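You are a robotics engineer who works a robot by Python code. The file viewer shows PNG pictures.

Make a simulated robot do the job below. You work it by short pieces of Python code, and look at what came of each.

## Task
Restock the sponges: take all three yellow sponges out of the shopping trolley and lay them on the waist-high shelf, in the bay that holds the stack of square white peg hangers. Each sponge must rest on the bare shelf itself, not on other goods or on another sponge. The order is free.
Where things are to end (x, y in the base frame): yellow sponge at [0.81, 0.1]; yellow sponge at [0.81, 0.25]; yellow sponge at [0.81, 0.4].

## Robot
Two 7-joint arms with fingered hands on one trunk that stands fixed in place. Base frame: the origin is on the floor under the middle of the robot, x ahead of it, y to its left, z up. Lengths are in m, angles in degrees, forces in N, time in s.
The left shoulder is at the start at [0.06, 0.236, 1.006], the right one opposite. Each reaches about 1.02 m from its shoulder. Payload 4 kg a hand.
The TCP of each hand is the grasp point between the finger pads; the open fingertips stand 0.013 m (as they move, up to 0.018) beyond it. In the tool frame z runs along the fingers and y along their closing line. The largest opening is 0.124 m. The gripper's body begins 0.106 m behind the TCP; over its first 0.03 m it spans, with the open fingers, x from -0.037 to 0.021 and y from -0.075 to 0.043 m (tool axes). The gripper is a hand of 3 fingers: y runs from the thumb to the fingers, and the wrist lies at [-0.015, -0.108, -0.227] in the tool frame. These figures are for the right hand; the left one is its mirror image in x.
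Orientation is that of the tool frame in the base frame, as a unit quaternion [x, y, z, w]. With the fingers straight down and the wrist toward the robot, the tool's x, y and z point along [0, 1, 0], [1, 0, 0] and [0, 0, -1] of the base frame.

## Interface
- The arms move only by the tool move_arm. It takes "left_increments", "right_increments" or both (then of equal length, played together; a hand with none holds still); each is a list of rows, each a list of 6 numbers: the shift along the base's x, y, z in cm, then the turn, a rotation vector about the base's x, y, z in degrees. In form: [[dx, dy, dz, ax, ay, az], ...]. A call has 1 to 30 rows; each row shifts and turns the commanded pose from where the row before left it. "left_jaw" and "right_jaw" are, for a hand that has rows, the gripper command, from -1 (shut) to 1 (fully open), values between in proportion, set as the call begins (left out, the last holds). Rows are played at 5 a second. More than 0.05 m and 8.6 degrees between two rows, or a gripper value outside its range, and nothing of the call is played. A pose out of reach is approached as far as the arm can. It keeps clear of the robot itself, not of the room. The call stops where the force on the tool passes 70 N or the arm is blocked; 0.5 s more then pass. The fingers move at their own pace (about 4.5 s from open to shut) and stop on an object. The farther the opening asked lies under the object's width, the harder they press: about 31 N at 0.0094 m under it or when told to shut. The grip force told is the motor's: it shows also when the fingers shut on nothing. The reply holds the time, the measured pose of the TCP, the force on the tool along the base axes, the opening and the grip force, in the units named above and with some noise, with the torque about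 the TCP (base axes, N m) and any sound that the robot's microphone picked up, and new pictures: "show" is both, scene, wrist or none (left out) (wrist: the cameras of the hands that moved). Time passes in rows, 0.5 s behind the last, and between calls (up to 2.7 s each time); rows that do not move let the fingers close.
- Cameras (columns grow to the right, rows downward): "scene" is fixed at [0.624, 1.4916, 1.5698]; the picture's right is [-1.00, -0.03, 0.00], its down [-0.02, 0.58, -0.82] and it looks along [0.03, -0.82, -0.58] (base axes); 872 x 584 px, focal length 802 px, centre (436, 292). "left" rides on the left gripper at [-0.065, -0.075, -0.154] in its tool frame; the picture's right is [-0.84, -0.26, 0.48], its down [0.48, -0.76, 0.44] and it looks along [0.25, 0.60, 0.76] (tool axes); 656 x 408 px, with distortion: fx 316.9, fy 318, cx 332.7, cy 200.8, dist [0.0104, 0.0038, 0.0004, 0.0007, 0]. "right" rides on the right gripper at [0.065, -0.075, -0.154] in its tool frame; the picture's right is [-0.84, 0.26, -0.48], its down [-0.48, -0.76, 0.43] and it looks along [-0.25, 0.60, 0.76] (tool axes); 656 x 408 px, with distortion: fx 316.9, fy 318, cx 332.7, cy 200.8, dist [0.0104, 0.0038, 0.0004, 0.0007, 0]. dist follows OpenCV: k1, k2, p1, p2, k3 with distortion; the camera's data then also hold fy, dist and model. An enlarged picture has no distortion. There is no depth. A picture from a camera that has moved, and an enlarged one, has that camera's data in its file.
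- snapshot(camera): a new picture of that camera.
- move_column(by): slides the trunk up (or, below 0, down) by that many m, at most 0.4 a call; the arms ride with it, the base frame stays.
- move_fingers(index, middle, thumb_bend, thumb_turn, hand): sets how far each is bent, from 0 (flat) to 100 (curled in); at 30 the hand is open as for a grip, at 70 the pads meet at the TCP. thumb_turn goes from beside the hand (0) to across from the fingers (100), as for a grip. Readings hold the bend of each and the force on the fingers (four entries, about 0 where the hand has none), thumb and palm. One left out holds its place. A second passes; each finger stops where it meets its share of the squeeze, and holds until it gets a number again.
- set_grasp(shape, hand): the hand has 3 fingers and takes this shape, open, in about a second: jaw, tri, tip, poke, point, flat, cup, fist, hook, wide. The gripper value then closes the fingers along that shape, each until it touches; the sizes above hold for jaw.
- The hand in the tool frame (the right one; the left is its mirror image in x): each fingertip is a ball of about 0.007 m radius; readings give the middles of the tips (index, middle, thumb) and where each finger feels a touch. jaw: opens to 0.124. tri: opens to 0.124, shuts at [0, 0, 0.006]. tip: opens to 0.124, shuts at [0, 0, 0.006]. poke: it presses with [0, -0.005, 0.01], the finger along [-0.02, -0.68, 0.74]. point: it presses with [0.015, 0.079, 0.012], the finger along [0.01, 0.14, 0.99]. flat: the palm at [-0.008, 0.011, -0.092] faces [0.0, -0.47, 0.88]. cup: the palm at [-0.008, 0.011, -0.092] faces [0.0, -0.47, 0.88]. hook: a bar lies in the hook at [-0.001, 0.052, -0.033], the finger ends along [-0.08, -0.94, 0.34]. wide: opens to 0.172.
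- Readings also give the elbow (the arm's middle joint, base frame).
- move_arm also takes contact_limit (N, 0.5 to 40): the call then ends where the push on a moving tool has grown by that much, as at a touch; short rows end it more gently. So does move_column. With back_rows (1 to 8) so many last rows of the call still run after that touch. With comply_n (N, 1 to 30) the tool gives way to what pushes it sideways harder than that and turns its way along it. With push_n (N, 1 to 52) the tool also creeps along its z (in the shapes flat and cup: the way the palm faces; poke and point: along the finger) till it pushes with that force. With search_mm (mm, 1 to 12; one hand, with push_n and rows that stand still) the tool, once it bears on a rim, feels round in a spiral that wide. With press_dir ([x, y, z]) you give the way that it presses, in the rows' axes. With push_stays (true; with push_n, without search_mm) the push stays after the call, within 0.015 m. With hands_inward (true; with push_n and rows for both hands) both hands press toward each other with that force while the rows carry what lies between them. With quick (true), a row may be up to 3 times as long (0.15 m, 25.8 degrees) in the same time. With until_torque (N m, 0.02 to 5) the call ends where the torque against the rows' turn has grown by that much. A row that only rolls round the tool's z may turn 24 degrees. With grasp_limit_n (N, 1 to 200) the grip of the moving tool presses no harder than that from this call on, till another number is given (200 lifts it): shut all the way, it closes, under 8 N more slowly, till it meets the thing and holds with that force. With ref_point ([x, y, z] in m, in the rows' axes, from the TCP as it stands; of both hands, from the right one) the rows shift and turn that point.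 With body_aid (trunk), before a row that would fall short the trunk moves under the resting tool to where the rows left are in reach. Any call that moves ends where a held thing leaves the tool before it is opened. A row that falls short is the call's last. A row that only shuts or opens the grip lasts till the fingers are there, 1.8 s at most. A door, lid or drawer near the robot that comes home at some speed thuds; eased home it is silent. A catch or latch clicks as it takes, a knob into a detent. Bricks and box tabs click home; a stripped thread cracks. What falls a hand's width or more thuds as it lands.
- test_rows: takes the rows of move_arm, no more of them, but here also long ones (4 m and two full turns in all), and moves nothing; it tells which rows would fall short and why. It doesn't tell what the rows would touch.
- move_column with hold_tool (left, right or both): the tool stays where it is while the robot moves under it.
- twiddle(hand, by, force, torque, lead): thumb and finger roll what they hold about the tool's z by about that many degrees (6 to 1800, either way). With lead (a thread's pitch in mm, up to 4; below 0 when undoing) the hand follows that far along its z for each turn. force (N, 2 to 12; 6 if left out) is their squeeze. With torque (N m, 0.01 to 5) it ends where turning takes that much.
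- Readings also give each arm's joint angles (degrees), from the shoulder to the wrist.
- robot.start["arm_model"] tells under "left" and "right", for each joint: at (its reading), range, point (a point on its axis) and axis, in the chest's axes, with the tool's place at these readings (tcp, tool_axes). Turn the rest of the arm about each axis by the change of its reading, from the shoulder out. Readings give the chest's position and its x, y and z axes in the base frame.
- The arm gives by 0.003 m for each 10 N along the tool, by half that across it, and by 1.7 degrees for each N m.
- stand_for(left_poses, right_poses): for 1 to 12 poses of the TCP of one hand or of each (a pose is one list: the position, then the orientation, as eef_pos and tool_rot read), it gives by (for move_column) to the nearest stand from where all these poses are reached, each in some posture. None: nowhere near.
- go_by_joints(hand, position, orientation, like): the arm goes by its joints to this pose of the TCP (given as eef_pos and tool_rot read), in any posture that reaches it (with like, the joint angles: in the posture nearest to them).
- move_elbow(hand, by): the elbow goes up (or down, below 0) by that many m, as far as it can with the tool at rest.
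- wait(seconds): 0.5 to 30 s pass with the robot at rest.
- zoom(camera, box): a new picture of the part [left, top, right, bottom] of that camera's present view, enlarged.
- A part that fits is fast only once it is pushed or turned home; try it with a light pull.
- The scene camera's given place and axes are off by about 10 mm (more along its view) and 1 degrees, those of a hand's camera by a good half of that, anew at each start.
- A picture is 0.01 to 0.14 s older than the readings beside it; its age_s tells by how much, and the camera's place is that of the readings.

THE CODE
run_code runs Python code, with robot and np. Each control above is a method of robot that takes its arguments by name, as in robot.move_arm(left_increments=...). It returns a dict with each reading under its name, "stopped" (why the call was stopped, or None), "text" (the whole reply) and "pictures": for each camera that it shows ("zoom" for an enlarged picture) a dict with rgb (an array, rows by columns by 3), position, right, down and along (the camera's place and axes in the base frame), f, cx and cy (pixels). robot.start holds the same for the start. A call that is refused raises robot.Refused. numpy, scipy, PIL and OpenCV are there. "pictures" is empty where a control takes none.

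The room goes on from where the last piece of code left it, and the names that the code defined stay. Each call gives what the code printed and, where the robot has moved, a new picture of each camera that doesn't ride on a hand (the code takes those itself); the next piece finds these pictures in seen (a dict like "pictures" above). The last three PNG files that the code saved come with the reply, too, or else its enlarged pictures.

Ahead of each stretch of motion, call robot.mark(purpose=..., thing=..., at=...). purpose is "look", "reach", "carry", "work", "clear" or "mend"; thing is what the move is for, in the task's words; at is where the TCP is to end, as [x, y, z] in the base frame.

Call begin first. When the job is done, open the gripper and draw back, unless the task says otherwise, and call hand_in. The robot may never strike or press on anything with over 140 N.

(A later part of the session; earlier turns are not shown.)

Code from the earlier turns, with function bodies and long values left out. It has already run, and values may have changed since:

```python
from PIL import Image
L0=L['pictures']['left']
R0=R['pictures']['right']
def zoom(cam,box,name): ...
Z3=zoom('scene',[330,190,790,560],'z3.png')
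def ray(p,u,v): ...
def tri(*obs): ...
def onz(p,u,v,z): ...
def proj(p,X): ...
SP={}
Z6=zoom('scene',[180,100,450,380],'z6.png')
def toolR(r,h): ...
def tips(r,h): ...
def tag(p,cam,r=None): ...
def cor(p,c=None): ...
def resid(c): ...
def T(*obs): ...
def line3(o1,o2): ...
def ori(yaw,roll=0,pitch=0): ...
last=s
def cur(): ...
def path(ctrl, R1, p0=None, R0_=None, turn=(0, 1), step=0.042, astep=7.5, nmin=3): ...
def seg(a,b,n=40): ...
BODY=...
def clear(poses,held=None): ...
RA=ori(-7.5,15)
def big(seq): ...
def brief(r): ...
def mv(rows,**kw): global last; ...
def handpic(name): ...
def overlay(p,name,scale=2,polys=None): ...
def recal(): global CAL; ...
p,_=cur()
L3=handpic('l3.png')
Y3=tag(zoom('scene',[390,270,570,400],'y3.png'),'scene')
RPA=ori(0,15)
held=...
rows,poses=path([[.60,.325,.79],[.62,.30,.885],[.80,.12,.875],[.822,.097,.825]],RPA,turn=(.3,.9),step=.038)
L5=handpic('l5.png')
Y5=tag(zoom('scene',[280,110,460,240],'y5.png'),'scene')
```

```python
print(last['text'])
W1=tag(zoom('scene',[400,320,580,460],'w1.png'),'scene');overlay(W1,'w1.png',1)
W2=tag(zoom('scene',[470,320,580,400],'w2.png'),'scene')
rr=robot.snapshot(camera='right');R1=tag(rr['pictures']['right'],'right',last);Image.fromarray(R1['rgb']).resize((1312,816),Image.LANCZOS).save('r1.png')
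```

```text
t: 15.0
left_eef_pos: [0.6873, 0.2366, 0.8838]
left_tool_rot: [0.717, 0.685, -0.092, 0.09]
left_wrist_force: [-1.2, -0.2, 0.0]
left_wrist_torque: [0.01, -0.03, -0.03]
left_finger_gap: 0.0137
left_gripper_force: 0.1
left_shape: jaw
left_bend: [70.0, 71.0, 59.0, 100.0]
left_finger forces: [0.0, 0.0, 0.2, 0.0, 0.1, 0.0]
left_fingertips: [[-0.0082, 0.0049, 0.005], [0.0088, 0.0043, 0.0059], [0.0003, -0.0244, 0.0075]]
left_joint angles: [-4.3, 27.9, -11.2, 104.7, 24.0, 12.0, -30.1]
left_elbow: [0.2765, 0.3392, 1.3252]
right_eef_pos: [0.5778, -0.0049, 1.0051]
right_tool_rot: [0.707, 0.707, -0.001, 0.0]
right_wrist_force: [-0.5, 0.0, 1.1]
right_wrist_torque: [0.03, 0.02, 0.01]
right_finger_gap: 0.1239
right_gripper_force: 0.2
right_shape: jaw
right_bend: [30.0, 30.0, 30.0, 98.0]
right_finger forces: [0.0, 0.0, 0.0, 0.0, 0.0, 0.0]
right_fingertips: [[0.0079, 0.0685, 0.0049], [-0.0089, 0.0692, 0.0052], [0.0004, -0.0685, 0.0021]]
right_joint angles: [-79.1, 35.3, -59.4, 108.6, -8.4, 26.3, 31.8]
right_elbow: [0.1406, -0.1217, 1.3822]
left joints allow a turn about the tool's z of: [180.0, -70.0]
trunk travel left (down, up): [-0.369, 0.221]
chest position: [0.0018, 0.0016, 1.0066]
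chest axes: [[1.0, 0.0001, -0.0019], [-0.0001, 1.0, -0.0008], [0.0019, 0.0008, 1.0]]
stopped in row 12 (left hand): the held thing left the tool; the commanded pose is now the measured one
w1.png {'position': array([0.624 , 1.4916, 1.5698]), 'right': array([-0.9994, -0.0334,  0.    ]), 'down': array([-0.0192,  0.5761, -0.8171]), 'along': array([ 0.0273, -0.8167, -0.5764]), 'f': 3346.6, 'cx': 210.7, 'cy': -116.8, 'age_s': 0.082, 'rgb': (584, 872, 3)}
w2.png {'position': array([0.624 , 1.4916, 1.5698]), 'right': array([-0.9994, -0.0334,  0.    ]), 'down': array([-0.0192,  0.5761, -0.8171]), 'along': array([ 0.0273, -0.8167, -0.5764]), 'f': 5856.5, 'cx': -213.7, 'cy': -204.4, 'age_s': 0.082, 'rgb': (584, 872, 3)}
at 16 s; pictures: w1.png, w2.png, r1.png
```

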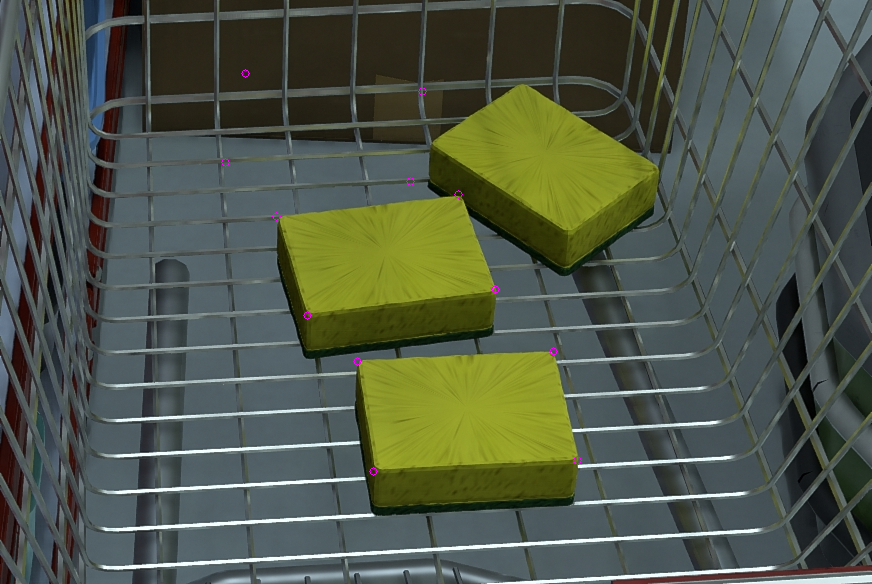

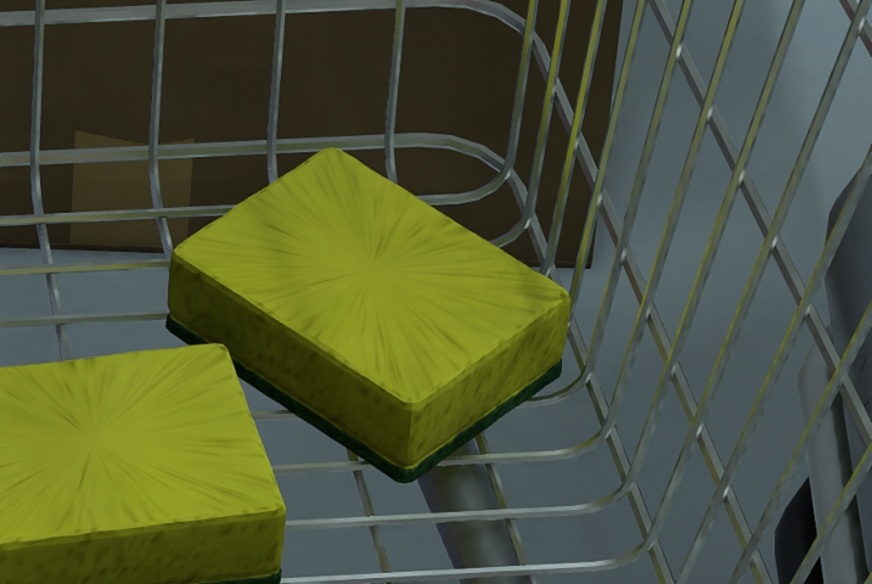

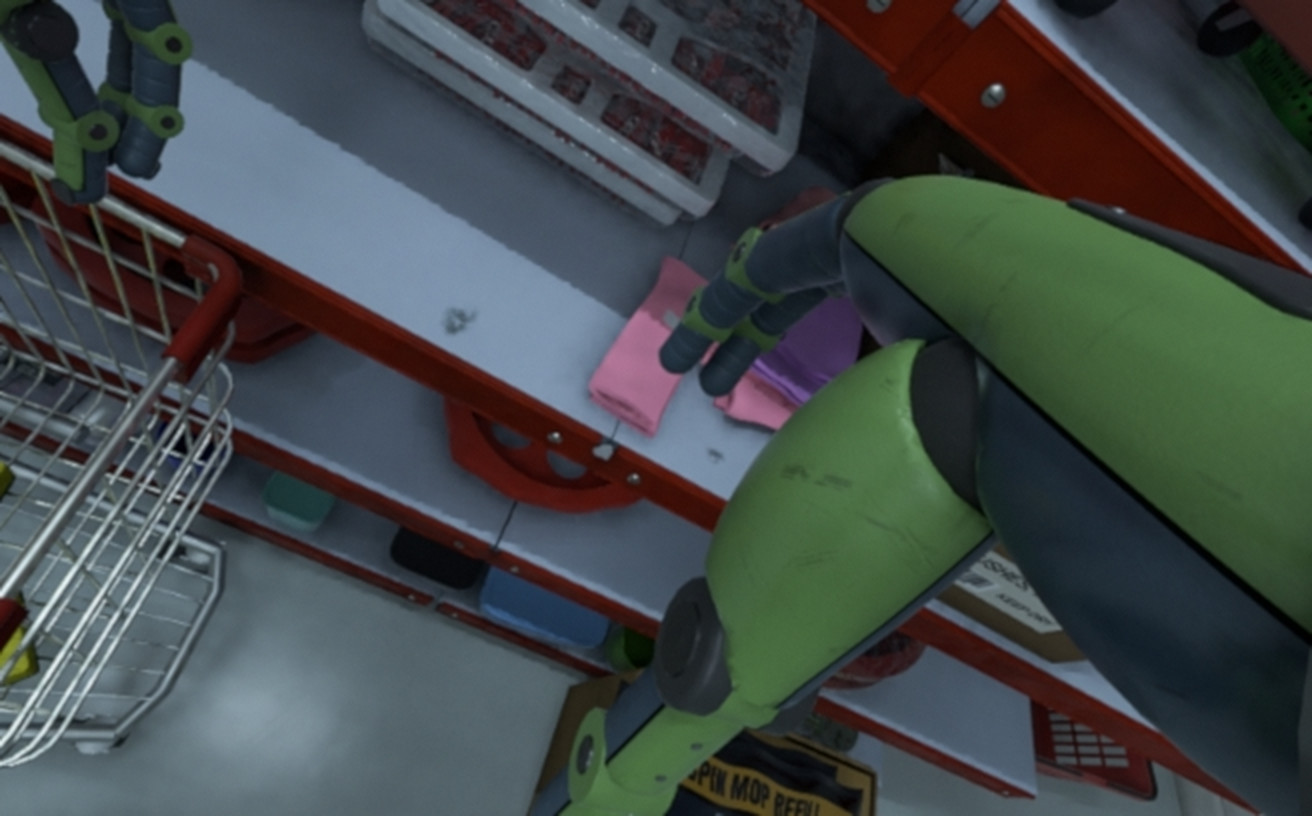

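```python
P=np.array([onz(cor(W2),u,v,.52) for u,v in ((331,146),(571,291),(412,404),(171,251))]);SP['A']=P
d=(P[0]-P[1]+P[3]-P[2])/2;w=(P[3]-P[0]+P[2]-P[1])/2
print(P,P.mean(0),np.linalg.norm(d),np.linalg.norm(w),np.degrees(np.arctan2(d[1],d[0])),np.degrees(np.arctan2(-w[0],w[1])))
for dz in (.026,.028,.03): print(dz,proj(cor(W2),P[2]-[0,0,dz]))
print('low ring',[onz(cor(W2),u,v,.515) for u,v in ((40,157),(410,138),(490,160),(545,260),(607,425),(660,560))])
print('stain',T((Z6,577,210),(R0,459/2,321/2),(L5,915/2,361/2)),T((Y5,497,408),(L5,915/2,361/2)))
print('red end',T((Z3,246,68),(L5,808/2,677/2)))
print('red end',T((L0,1213/2,208/2),(L5,808/2,677/2)))
```

```text
[[0.5107 0.2283 0.52  ]
 [0.447  0.2868 0.52  ]
 [0.4924 0.3353 0.52  ]
 [0.5562 0.2763 0.52  ]] [0.5016 0.2817 0.52  ] 0.08668197385163683 0.06629914095167902 -42.64511143793627 -43.273224513112986
0.026 [404.7004 475.5614]
0.028 [404.1527 481.0357]
0.03 [403.6058 486.5018]
low ring [array([0.5925, 0.2319, 0.515 ]), array([0.4877, 0.2173, 0.515 ]), array([0.4655, 0.2258, 0.515 ]), array([0.4525, 0.2683, 0.515 ]), array([0.44  , 0.3351, 0.515 ]), array([0.4298, 0.3865, 0.515 ])]
stain (array([0.7819, 0.0914, 0.7597]), [0.0003, 0.0008, 0.0009]) (array([0.7803, 0.0934, 0.7616]), [0.001, 0.001])
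red end (array([0.6616, 0.2091, 0.7609]), [0.0005, 0.0005])
red end (array([0.662 , 0.2088, 0.7594]), [0.0005, 0.0005])
at 16 s; pictures: none, as the robot has not moved
```

```python
BODY['pip']=([0,.07,-.048],.02);BODY['tip']=([0,.052,.005],.012);BODY['thumb']=([0,-.052,.006],.009)
RB=ori(-76.2);gB=np.array([.5783,.3548,.5065])
rows,poses=path([[.60,.345,.86],[gB[0],gB[1],.72],gB+[0,0,.055]],RB,turn=(0,.8),step=.036)
print(len(rows),clear(poses+[(gB,RB)]))
t=robot.test_rows(left_increments=rows)['text'];print(t)
if t.startswith('every row'):
    robot.mark(purpose='reach',thing='yellow sponge',at=gB.tolist())
    r=mv(rows,left_jaw=0.42)
    L6=handpic('l6.png');overlay(L6,'l6.png')
    Y6=tag(zoom('scene',[390,310,570,440],'y6.png'),'scene');overlay(Y6,'y6.png',1,[tips(last,'left')]);print(tips(last,'left'))
```

```text
16 {'wrist': (0.117, 0.2), 'flange': (0.104, 0.16), 'cam': (0.069, 0.192), 'palm': (0.107, 0.12), 'knuckle': (0.091, 0.093), 'pip': (0.063, 0.11), 'tip': (0.087, 0.172), 'thumb': (0.114, 0.243)}
every row is in reach
left fingertips at the last pose, as now bent (base frame): [[0.569, 0.35, 0.555], [0.586, 0.354, 0.555], [0.572, 0.371, 0.552]]
stopped None t 19.2
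  left_eef_pos [0.5768, 0.3536, 0.5631]
  left_tool_rot [0.993, 0.121, 0.0, 0.004]
  left_wrist_force [0.1, 0.4, 1.1]
  left_finger_gap 0.0879
  left_gripper_force 0.1
  left_finger forces [0.0, 0.0, 0.1, 0.0, 0.0, 0.0]
  left_fingertips [[-0.0084, 0.0511, 0.0042], [0.0085, 0.0512, 0.0043], [-0.0015, -0.0512, 0.0037]]
  left_joint angles [43.1, 60.1, 19.0, 91.5, 3.8, 31.7, -114.0]
  left_elbow [0.3342, 0.5195, 1.0802]
  chest position [0.002, 0.0021, 1.0064]
y6.png {'position': array([0.624 , 1.4916, 1.5698]), 'right': array([-0.9994, -0.0334,  0.    ]), 'down': array([-0.0192,  0.5761, -0.8171]), 'along': array([ 0.0273, -0.8167, -0.5764]), 'f': 3604.0, 'cx': 238.3, 'cy': -80.9, 'age_s': 0.066, 'rgb': (584, 872, 3)}
[[0.5809 0.3019 0.5593]
 [0.5974 0.3059 0.5592]
 [0.5631 0.4029 0.559 ]]
at 19 s; pictures: scene, l6.png, y6.png
```

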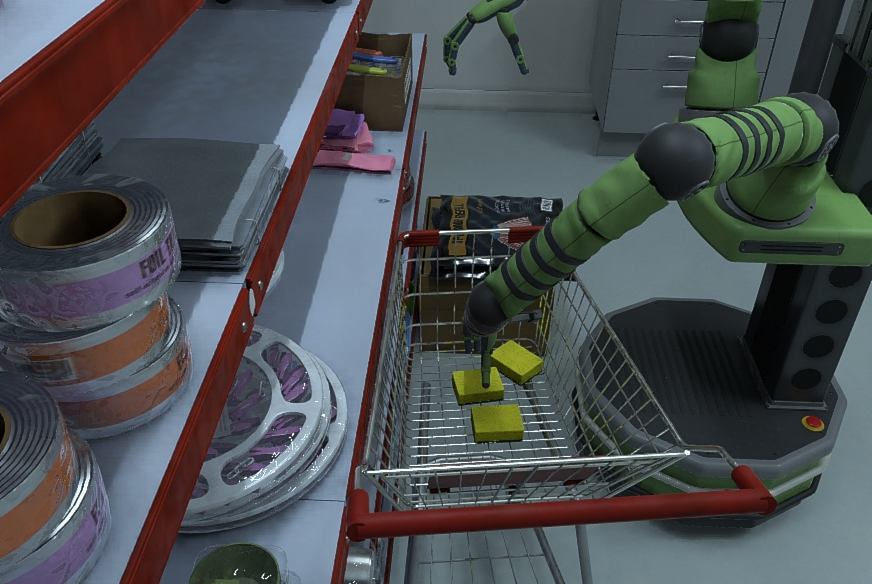

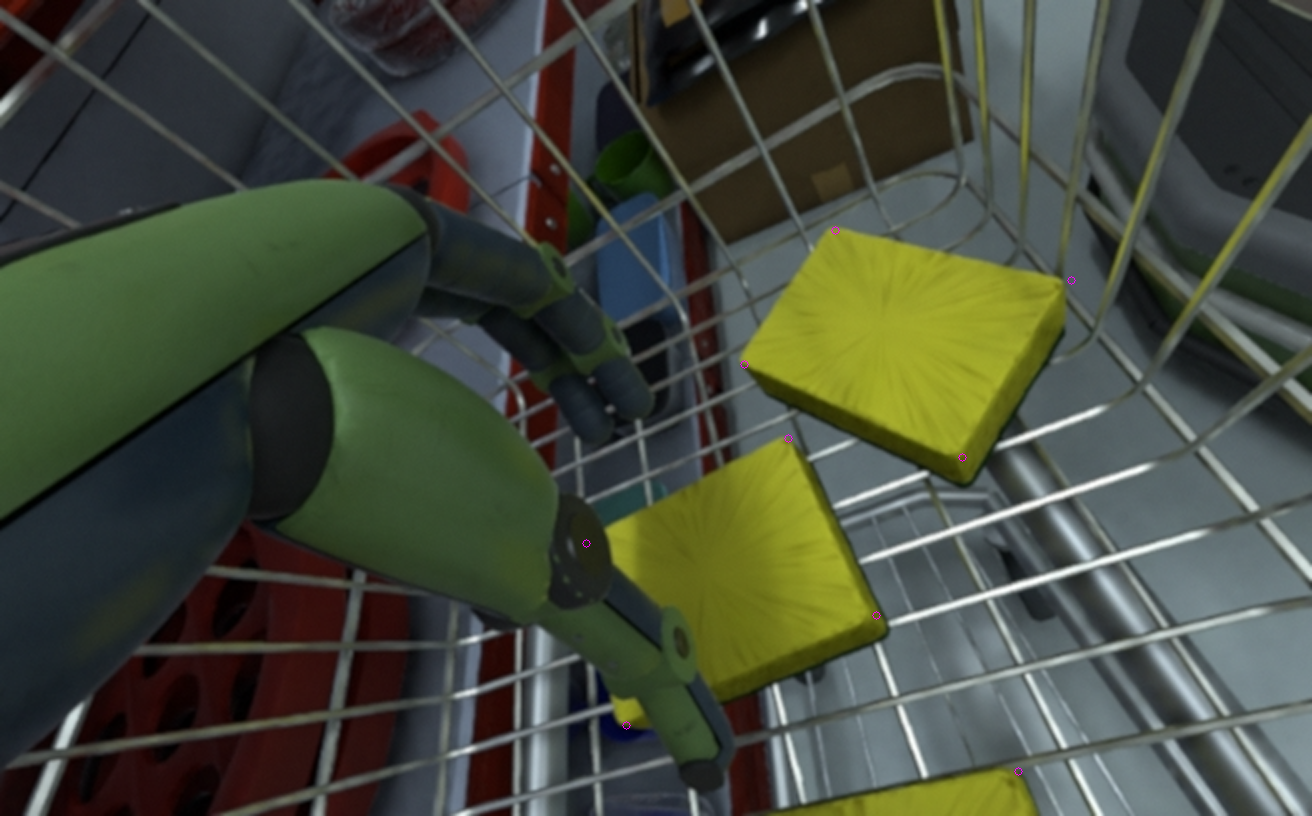

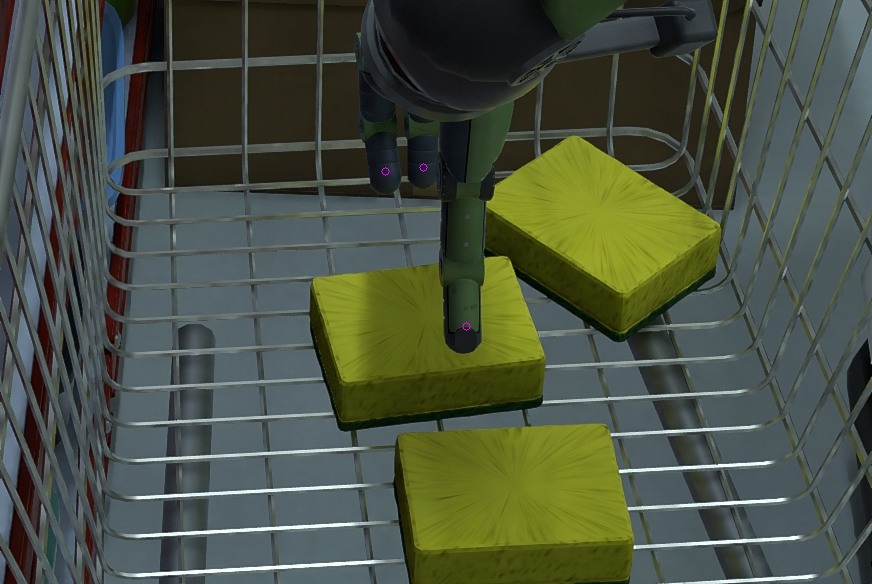

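```python
gB=np.array([.5785,.3548,.505])
rows,poses=path([gB],RB,step=.022)
r=mv(rows)
if r['stopped'] is None and np.linalg.norm(r['left_wrist_force'])<4:
    r=mv([[0]*6],left_jaw=-0.19)
print(r.get('left_mean force'),r['left_bend'])
handpic('l7.png')
Y7=tag(zoom('scene',[420,340,540,430],'y7.png'),'scene')
```

```text
stopped None t 20.9
  left_eef_pos [0.5768, 0.3577, 0.5028]
  left_tool_rot [0.993, 0.121, 0.001, -0.002]
  left_wrist_force [-0.5, -0.6, 1.3]
  left_finger_gap 0.0878
  left_gripper_force 0.1
  left_finger forces [0.0, 0.0, 0.0, 0.1, 0.0, 0.0]
  left_fingertips [[-0.0084, 0.0511, 0.0042], [0.0085, 0.0512, 0.0043], [-0.0002, -0.0529, 0.0046]]
  left_joint angles [43.8, 67.6, 18.2, 85.6, 2.1, 30.5, -115.8]
  left_elbow [0.3449, 0.5143, 1.0275]
  chest position [0.0019, 0.002, 1.0064]
stopped None t 22.6
  left_eef_pos [0.5766, 0.3575, 0.5027]
  left_tool_rot [0.993, 0.121, 0.0, -0.002]
  left_wrist_force [-0.1, 0.1, 0.4]
  left_finger_gap 0.0555
  left_gripper_force 8.7
  left_finger forces [0.0, 0.1, 0.0, 0.1, 0.2, 0.1]
  left_fingertips [[-0.0083, 0.0342, 0.0042], [0.0089, 0.0383, 0.004], [0.0002, -0.0318, 0.0085]]
  left_joint angles [43.8, 67.6, 18.2, 85.6, 2.1, 30.5, -115.8]
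  left_elbow [0.3449, 0.5143, 1.0275]
  chest position [0.0019, 0.0021, 1.0064]
[-0.04, -0.03, 1.77] [52.0, 50.0, 53.0, 100.0]
y7.png {'position': array([0.624 , 1.4916, 1.5698]), 'right': array([-0.9994, -0.0334,  0.    ]), 'down': array([-0.0192,  0.5761, -0.8171]), 'along': array([ 0.0273, -0.8167, -0.5764]), 'f': 5205.8, 'cx': 150.5, 'cy': -311.5, 'age_s': 0.058, 'rgb': (584, 872, 3)}
at 23 s; pictures: scene, l7.png, y7.png
```

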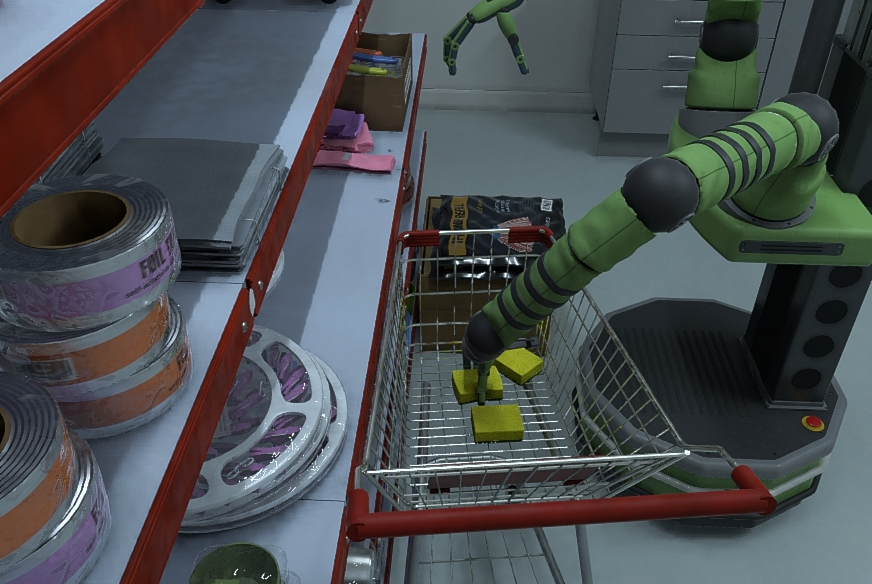

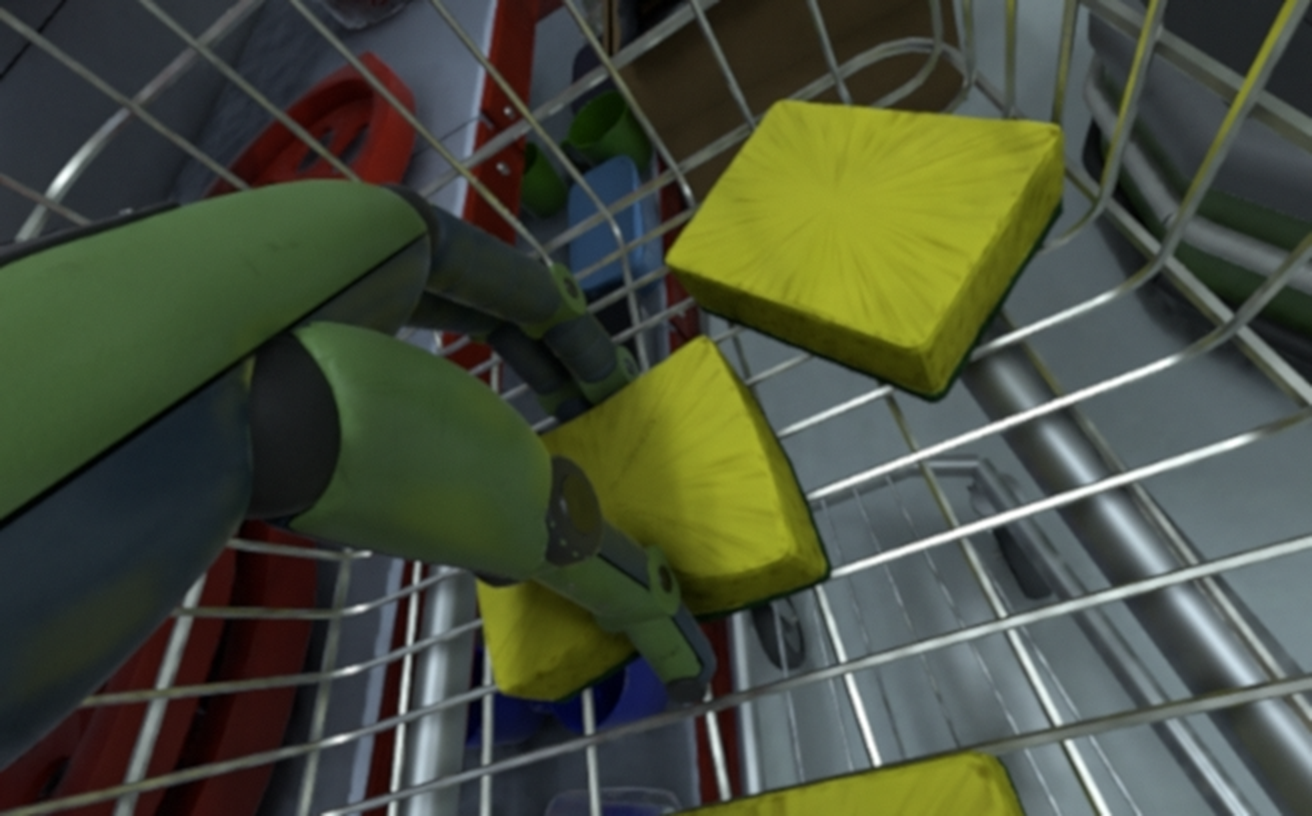

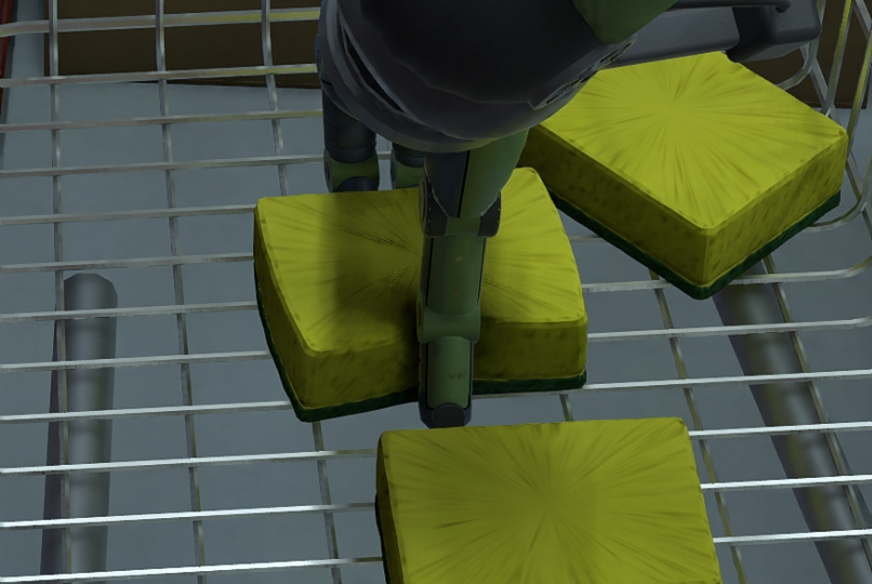

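```python
robot.mark(purpose='carry',thing='yellow sponge',at=[.81,.1,.775])
p,_=cur()
rows,poses=path([p+[0.002,0,.10]],RB,step=.028)
r=mv(rows)
L8=handpic('l8.png')
Y8=tag(zoom('scene',[420,300,540,390],'y8.png'),'scene')
```

```text
stopped None t 24.6
  left_eef_pos [0.5798, 0.3552, 0.604]
  left_tool_rot [0.993, 0.117, 0.0, 0.0]
  left_wrist_force [-0.1, -0.8, 0.0]
  left_finger_gap 0.0488
  left_gripper_force 5.3
  left_finger forces [0.0, 0.0, 0.0, 0.1, 0.0, 0.0]
  left_fingertips [[-0.0077, 0.0311, 0.0051], [0.0094, 0.0333, 0.0048], [0.0002, -0.0305, 0.0076]]
  left_joint angles [42.4, 55.5, 20.0, 93.9, 2.9, 33.3, -111.2]
  left_elbow [0.3252, 0.5131, 1.1125]
  chest position [0.0019, 0.0021, 1.0064]
y8.png {'position': array([0.624 , 1.4916, 1.5698]), 'right': array([-0.9994, -0.0334,  0.    ]), 'down': array([-0.0192,  0.5761, -0.8171]), 'along': array([ 0.0273, -0.8167, -0.5764]), 'f': 5205.8, 'cx': 150.5, 'cy': -51.9, 'age_s': 0.051, 'rgb': (584, 872, 3)}
at 25 s; pictures: scene, l8.png, y8.png
```

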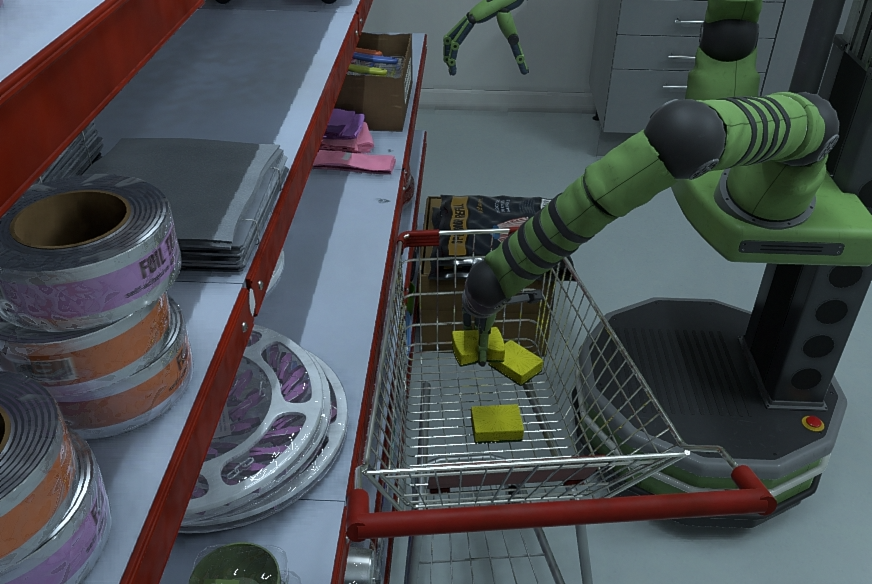

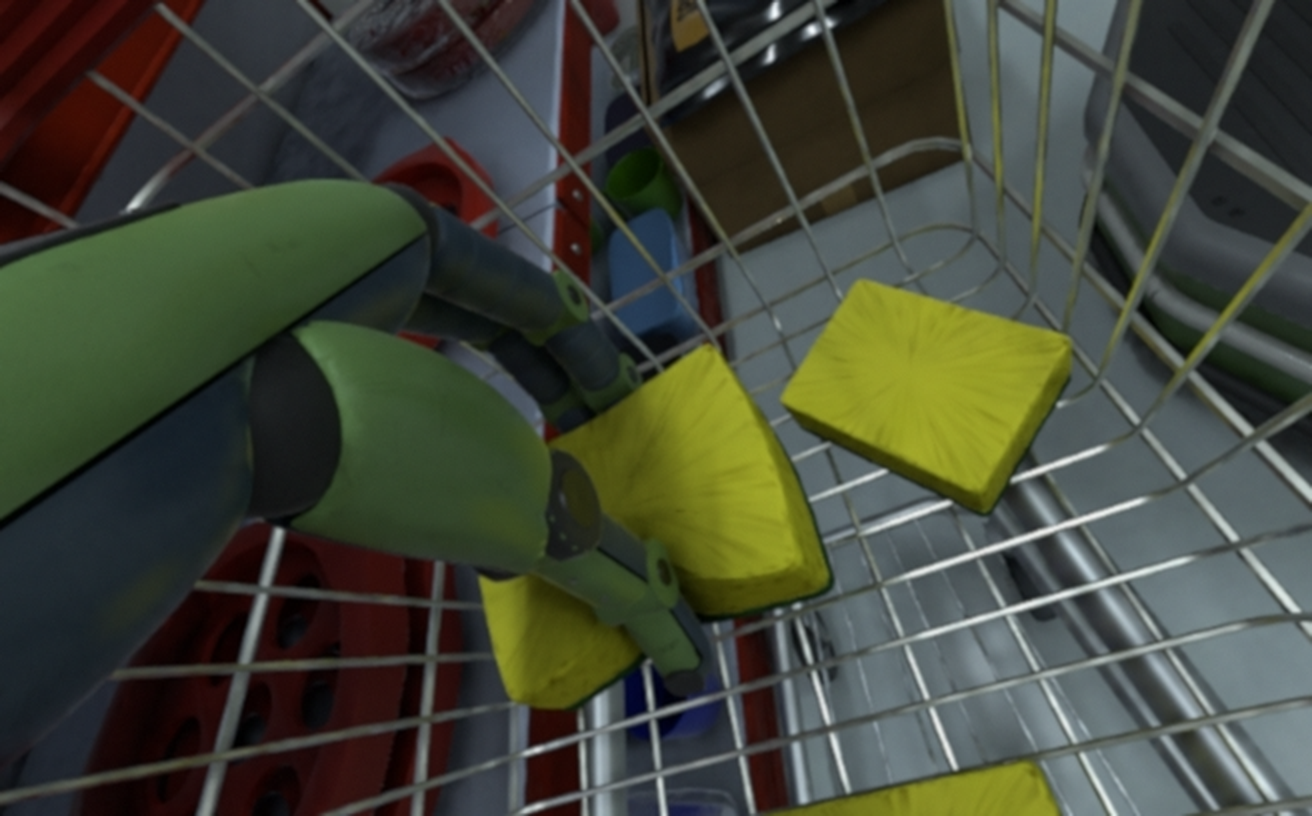

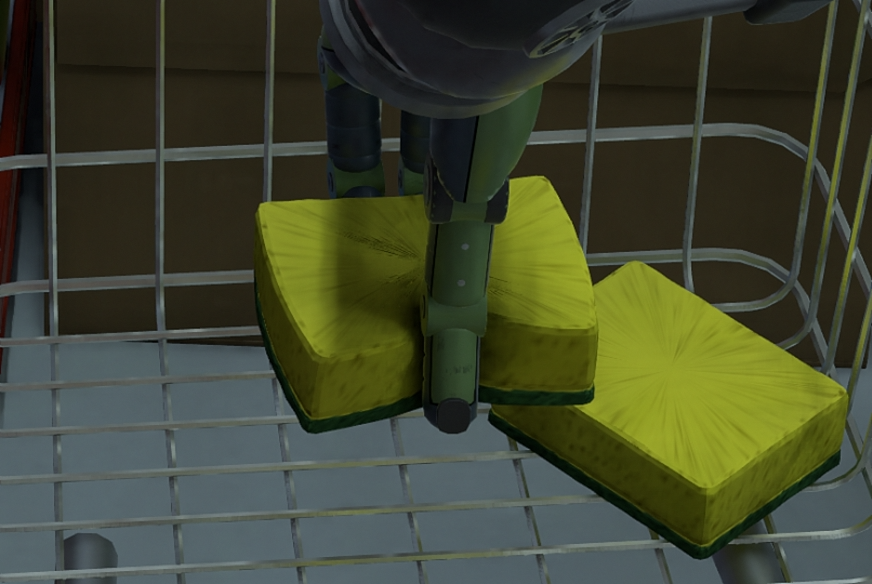

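```python
RH=np.vstack([seg([.65,.012,.995],[.667,.02,1.055],8),seg([.667,.02,1.055],[.61,.02,1.12],8),seg([.61,.02,1.12],[.47,.025,1.23],12),[[.503,.09,1.158],[.525,.08,1.158]],seg([.509,.003,1.0],[.55,.01,1.11],8)])
def clear_r(poses):
    return {n:round(float(min(np.linalg.norm(RH-(p+R_.apply(c)),axis=1).min() for p,R_ in poses)-r),3) for n,(c,r) in BODY.items()}
held=[np.array([a,b,.016]) for a in (-.047,.047) for b in (-.036,.036)]
RP=ori(0)
rows,poses=path([[.58,.355,.80],[.62,.33,.85],[.79,.17,.84],[.811,.1,.82],[.811,.1,.79]],RP,turn=(.22,.85),step=.04)
print(len(rows),clear(poses,held),clear_r(poses))
t=robot.test_rows(left_increments=rows)['text'];print(t)
if t.startswith('every row') and min(min(v) for v in clear(poses,held).values())>.025 and min(clear_r(poses).values())>.035:
    r=mv(rows)
    L9=handpic('l9.png')
    Y9=tag(zoom('scene',[290,130,440,240],'y9.png'),'scene');overlay(Y9,'y9.png',1,[tips(last,'left'),[[.81,.1,.76]]])
```

```text
19 {'wrist': (0.132, 0.08), 'flange': (0.109, 0.056), 'cam': (0.08, 0.092), 'palm': (0.112, 0.063), 'knuckle': (0.094, 0.076), 'pip': (0.066, 0.131), 'tip': (0.069, 0.193), 'thumb': (0.066, 0.221), 'sp0': (0.068, 0.234), 'sp1': (0.07, 0.219), 'sp2': (0.063, 0.234), 'sp3': (0.07, 0.217)} {'wrist': 0.06, 'flange': 0.097, 'cam': 0.068, 'palm': 0.155, 'knuckle': 0.202, 'pip': 0.242, 'tip': 0.274, 'thumb': 0.223}
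every row is in reach
left fingertips at the last pose, as now bent (base frame): [[0.842, 0.093, 0.783], [0.845, 0.11, 0.783], [0.781, 0.101, 0.78]]
stopped None t 30.1
  left_eef_pos [0.8104, 0.1015, 0.7884]
  left_tool_rot [0.707, 0.707, -0.001, -0.001]
  left_wrist_force [0.4, 0.7, -1.1]
  left_finger_gap 0.0506
  left_gripper_force 0.7
  left_finger forces [0.0, 0.1, 0.1, 0.0, 0.0, 0.1]
  left_fingertips [[-0.0079, 0.0332, 0.0051], [0.0085, 0.0358, 0.005], [0.0004, -0.0312, 0.007]]
  left_joint angles [-30.1, 61.2, -34.4, 76.6, 6.9, 15.0, 7.7]
  left_elbow [0.3852, 0.1387, 1.2147]
  chest position [0.0027, 0.0006, 1.006]
y9.png {'position': array([0.624 , 1.4916, 1.5698]), 'right': array([-0.9994, -0.0334,  0.    ]), 'down': array([-0.0192,  0.5761, -0.8171]), 'along': array([ 0.0273, -0.8167, -0.5764]), 'f': 4259.3, 'cx': 812.9, 'cy': 860.1, 'age_s': 0.069, 'rgb': (584, 872, 3)}
at 30 s; pictures: scene, l9.png, y9.png
```

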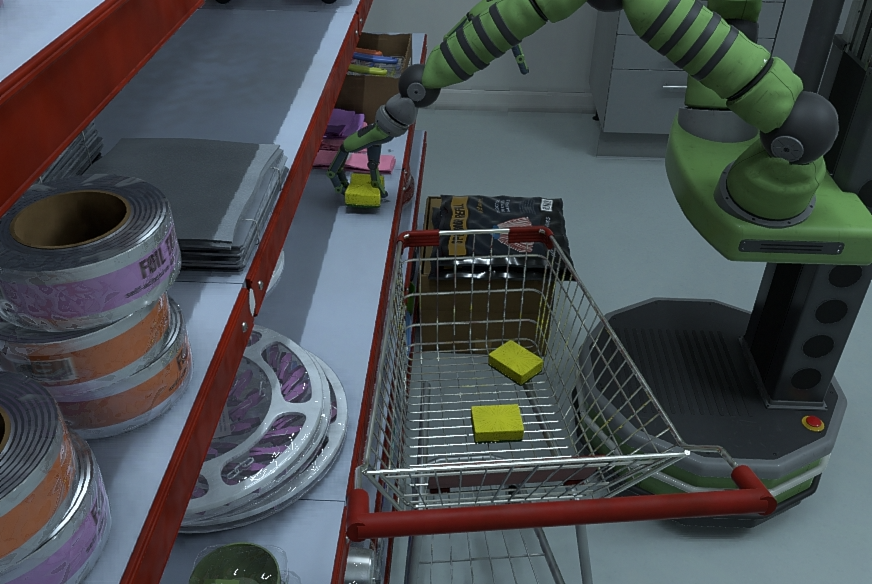

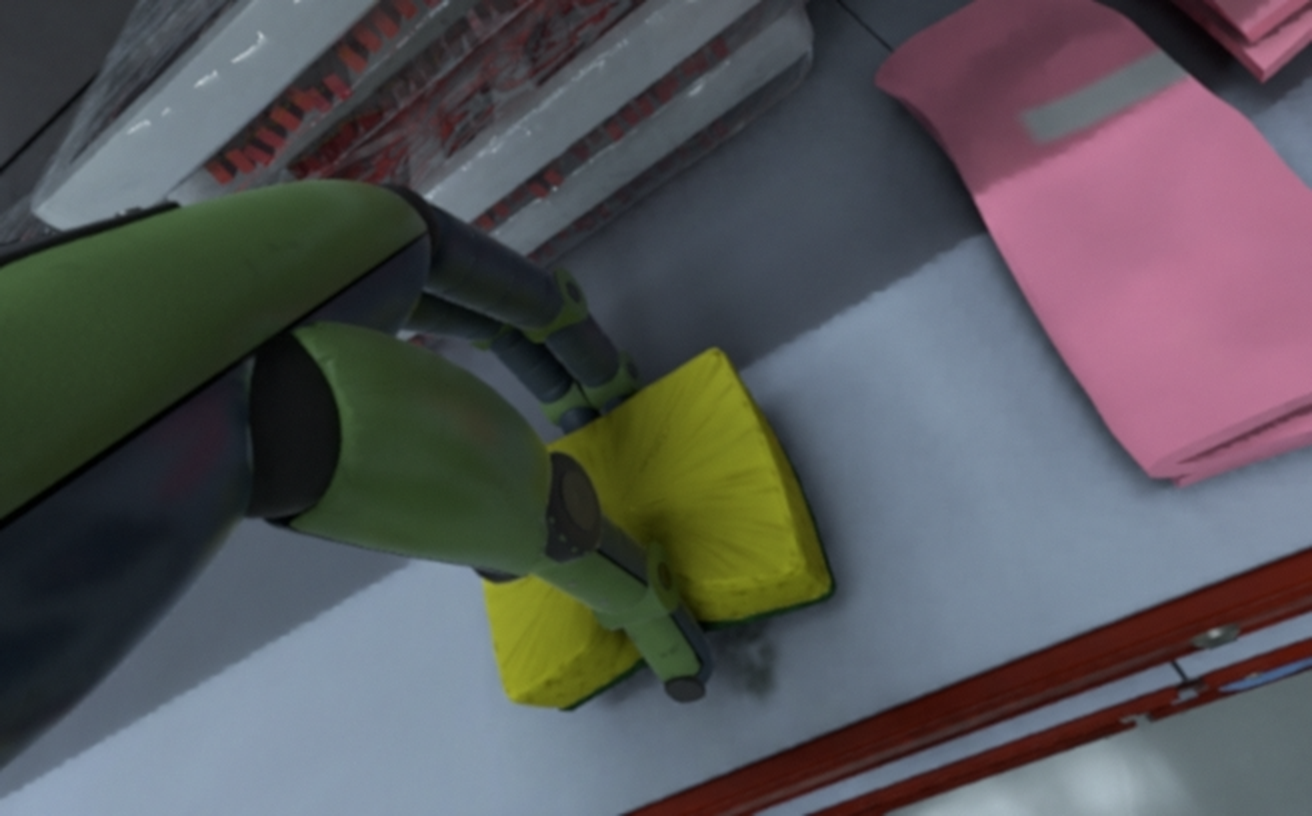

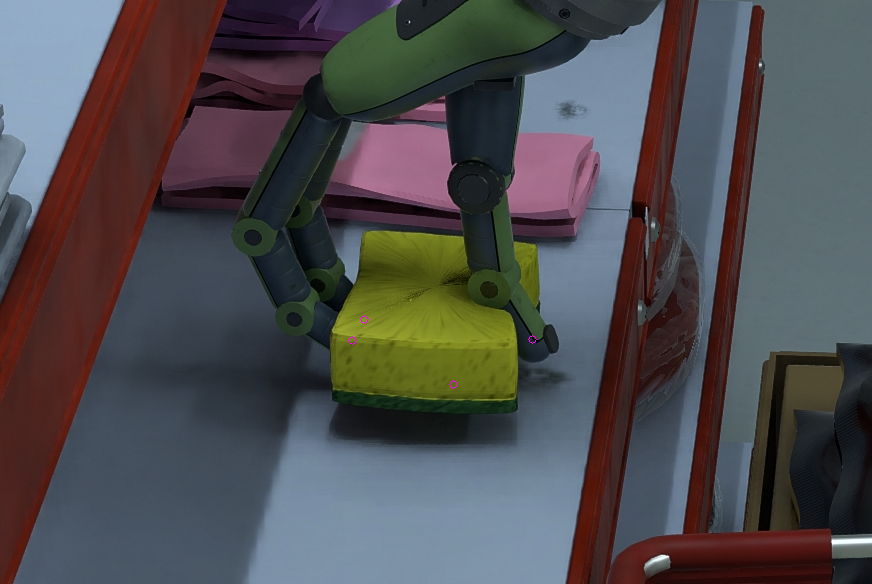

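```python
print(last['right_wrist_force'],last['right_eef_pos'])
print(T((Y9,366,232),(L9,716/2,348/2)),T((Y9,517,411),(L9,570/2,709/2)))
r=mv([[-.25,0,-.5,0,0,0],[-.2,0,-.5,0,0,0],[0,0,-.4,0,0,0]],contact_limit=3)
robot.mark(purpose='clear',thing='yellow sponge',at=[.8,.12,.84])
r=mv([[0]*6],left_jaw=0.42)
handpic('l10.png')
Y10=tag(zoom('scene',[290,130,440,240],'y10.png'),'scene')
```

```text
[-0.2, -1.1, -0.1] [0.5765, -0.0056, 1.0045]
(array([0.8463, 0.0586, 0.8015]), [0.0003, 0.0003]) (array([0.7805, 0.1444, 0.775 ]), [0.0002, 0.0002])
stopped None t 31.3
  left_eef_pos [0.8073, 0.1026, 0.7738]
  left_tool_rot [0.707, 0.707, -0.001, -0.001]
  left_wrist_force [0.0, 0.6, 0.0]
  left_finger_gap 0.0508
  left_gripper_force 1.7
  left_finger forces [0.1, 0.0, 0.1, 0.0, 0.1, 0.0]
  left_fingertips [[-0.0079, 0.0332, 0.0051], [0.0085, 0.0358, 0.005], [0.0004, -0.0312, 0.007]]
  left_joint angles [-29.7, 61.8, -34.0, 77.6, 6.9, 13.3, 7.7]
  left_elbow [0.389, 0.1385, 1.2124]
  chest position [0.0026, 0.0006, 1.006]
stopped None t 32.8
  left_eef_pos [0.8073, 0.1026, 0.7735]
  left_tool_rot [0.707, 0.707, -0.001, -0.001]
  left_wrist_force [-0.6, 0.6, 0.0]
  left_finger_gap 0.0879
  left_gripper_force 0.2
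  left_finger forces [0.0, 0.0, 0.0, 0.1, 0.0, 0.0]
  left_fingertips [[-0.0087, 0.0512, 0.0059], [0.0087, 0.0509, 0.0057], [0.0, -0.0543, 0.0023]]
  left_joint angles [-29.7, 61.9, -34.0, 77.5, 6.9, 13.4, 7.7]
  left_elbow [0.389, 0.1385, 1.2124]
  chest position [0.0026, 0.0006, 1.006]
y10.png {'position': array([0.624 , 1.4916, 1.5698]), 'right': array([-0.9994, -0.0334,  0.    ]), 'down': array([-0.0192,  0.5761, -0.8171]), 'along': array([ 0.0273, -0.8167, -0.5764]), 'f': 4259.3, 'cx': 812.9, 'cy': 860.1, 'age_s': 0.072, 'rgb': (584, 872, 3)}
at 33 s; pictures: scene, l10.png, y10.png
```

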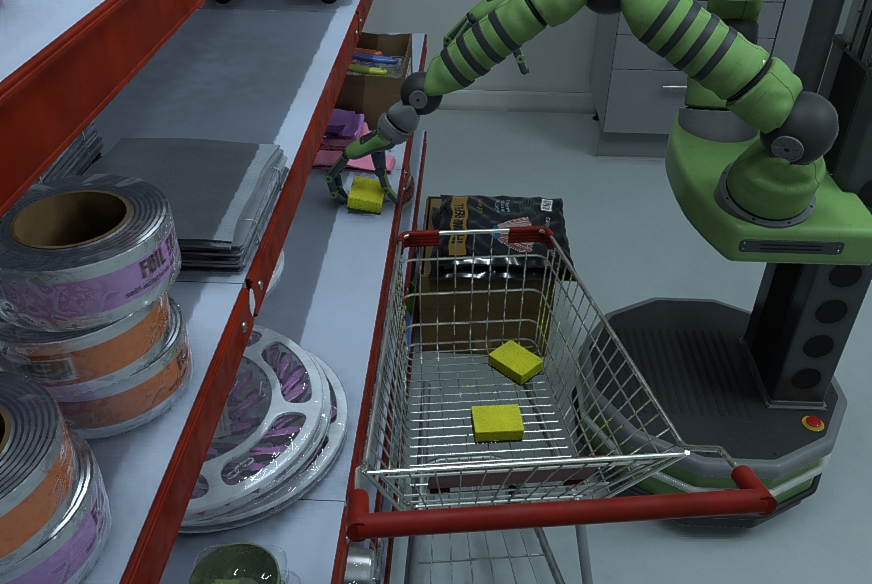

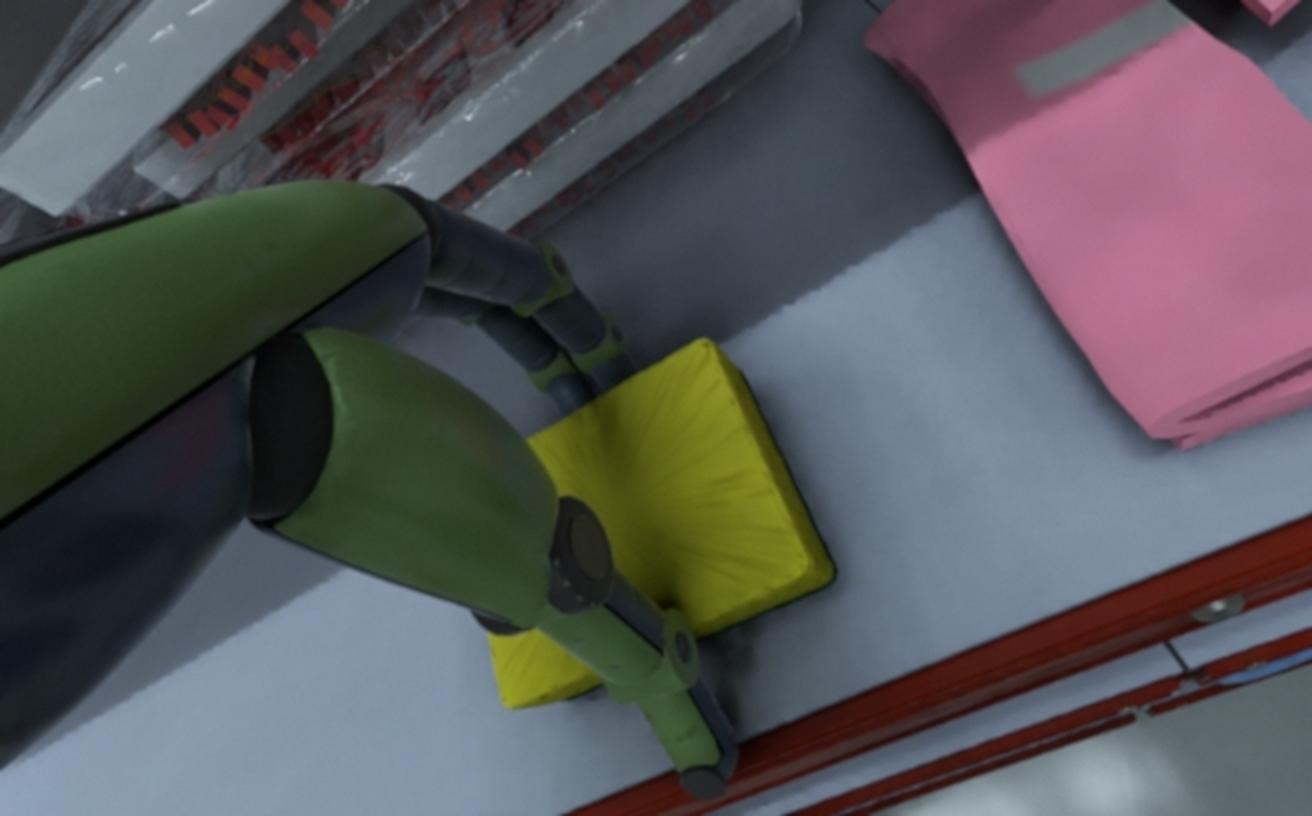

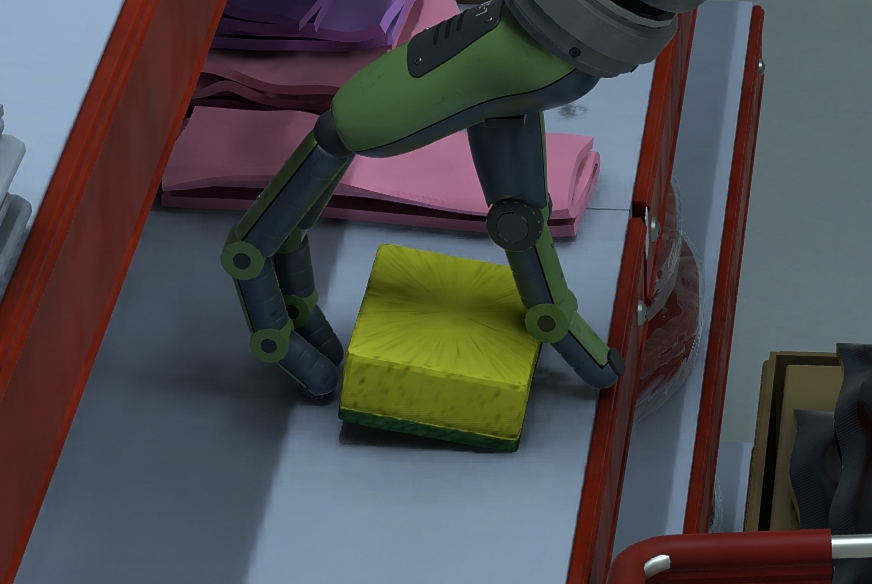

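```python
Y10=tag(zoom('scene',[320,160,420,230],'y10.png'),'scene')
print(last['text'])
```

```text
y10.png {'position': array([0.624 , 1.4916, 1.5698]), 'right': array([-0.9994, -0.0334,  0.    ]), 'down': array([-0.0192,  0.5761, -0.8171]), 'along': array([ 0.0273, -0.8167, -0.5764]), 'f': 6693.2, 'cx': 986.6, 'cy': 1101.3, 'age_s': 0.072, 'rgb': (584, 872, 3)}
t: 32.8
left_eef_pos: [0.8073, 0.1026, 0.7735]
left_tool_rot: [0.707, 0.707, -0.001, -0.001]
left_wrist_force: [-0.6, 0.6, 0.0]
left_mean force: [-0.12, 0.02, 0.45]
left_wrist_torque: [-0.02, 0.0, 0.02]
left_finger_gap: 0.0879
left_gripper_force: 0.2
left_shape: jaw
left_bend: [41.0, 42.0, 43.0, 99.0]
left_finger forces: [0.0, 0.0, 0.0, 0.1, 0.0, 0.0]
left_fingertips: [[-0.0087, 0.0512, 0.0059], [0.0087, 0.0509, 0.0057], [0.0, -0.0543, 0.0023]]
left_joint angles: [-29.7, 61.9, -34.0, 77.5, 6.9, 13.4, 7.7]
left_elbow: [0.389, 0.1385, 1.2124]
right_eef_pos: [0.5764, -0.0057, 1.0045]
right_tool_rot: [0.707, 0.707, -0.001, 0.0]
right_wrist_force: [0.2, -1.3, -0.8]
right_mean force: [-0.18, -0.19, -0.08]
right_wrist_torque: [0.01, -0.04, 0.02]
right_finger_gap: 0.1239
right_gripper_force: 0.0
right_shape: jaw
right_bend: [30.0, 30.0, 30.0, 98.0]
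right_finger forces: [0.1, 0.1, 0.0, 0.0, 0.0, 0.0]
right_fingertips: [[0.0079, 0.0685, 0.0049], [-0.0089, 0.0692, 0.0052], [0.0004, -0.0685, 0.0021]]
right_joint angles: [-79.1, 35.3, -59.4, 108.7, -8.3, 26.2, 31.9]
right_elbow: [0.1407, -0.1224, 1.3825]
left joints allow a turn about the tool's z of: [90.0, 0.0]
trunk travel left (down, up): [-0.369, 0.221]
chest position: [0.0026, 0.0006, 1.006]
chest axes: [[1.0, 0.0, -0.0022], [0.0, 1.0, -0.0002], [0.0022, 0.0002, 1.0]]
at 33 s; pictures: y10.png
```

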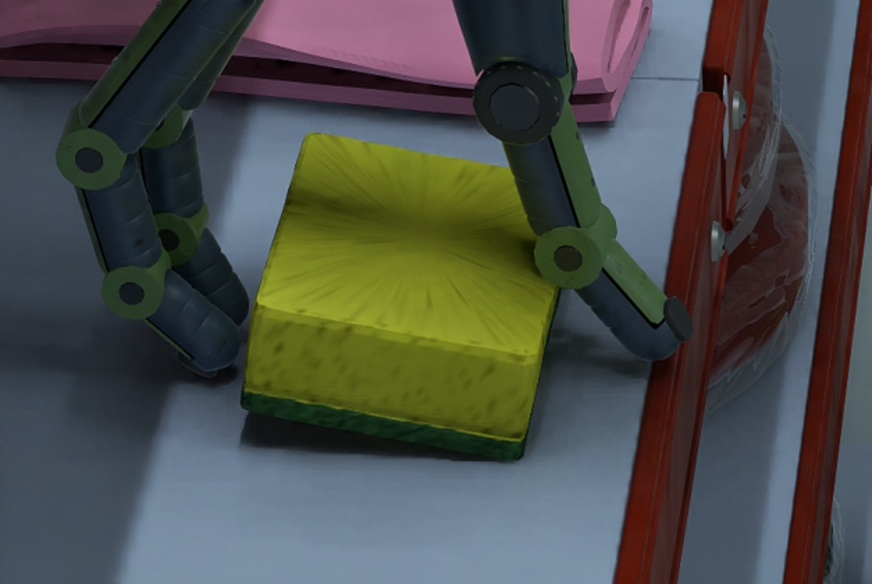

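```python
p,_=cur()
rows,poses=path([p+[0,0.002,.04],[.80,.118,.835]],RP,step=.028)
print(robot.test_rows(left_increments=rows)['text'])
r=mv([[0]*6]+rows,left_jaw=0.75)
L11=handpic('l11.png')
Y11=tag(zoom('scene',[290,130,440,240],'y11.png'),'scene');overlay(Y11,'y11.png',1,[[[.81,.1,.788]]])
```

```text
every row is in reach
left fingertips at the last pose, as now bent (base frame): [[0.85, 0.109, 0.831], [0.85, 0.126, 0.831], [0.745, 0.116, 0.833]]
stopped None t 35.3
  left_eef_pos [0.7995, 0.1177, 0.8358]
  left_tool_rot [0.707, 0.707, -0.001, -0.001]
  left_wrist_force [-0.8, -0.1, 0.0]
  left_finger_gap 0.1083
  left_gripper_force 0.0
  left_finger forces [0.0, 0.1, 0.1, 0.1, 0.1, 0.0]
  left_fingertips [[-0.0076, 0.061, 0.0051], [0.0087, 0.061, 0.0056], [-0.0007, -0.0615, 0.0043]]
  left_joint angles [-31.4, 55.3, -35.2, 79.7, 5.6, 17.4, 6.5]
  left_elbow [0.366, 0.1528, 1.251]
  chest position [0.0026, 0.0006, 1.006]
y11.png {'position': array([0.624 , 1.4916, 1.5698]), 'right': array([-0.9994, -0.0334,  0.    ]), 'down': array([-0.0192,  0.5761, -0.8171]), 'along': array([ 0.0273, -0.8167, -0.5764]), 'f': 4259.3, 'cx': 812.9, 'cy': 860.1, 'age_s': 0.083, 'rgb': (584, 872, 3)}
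at 35 s; pictures: scene, l11.png, y11.png
```

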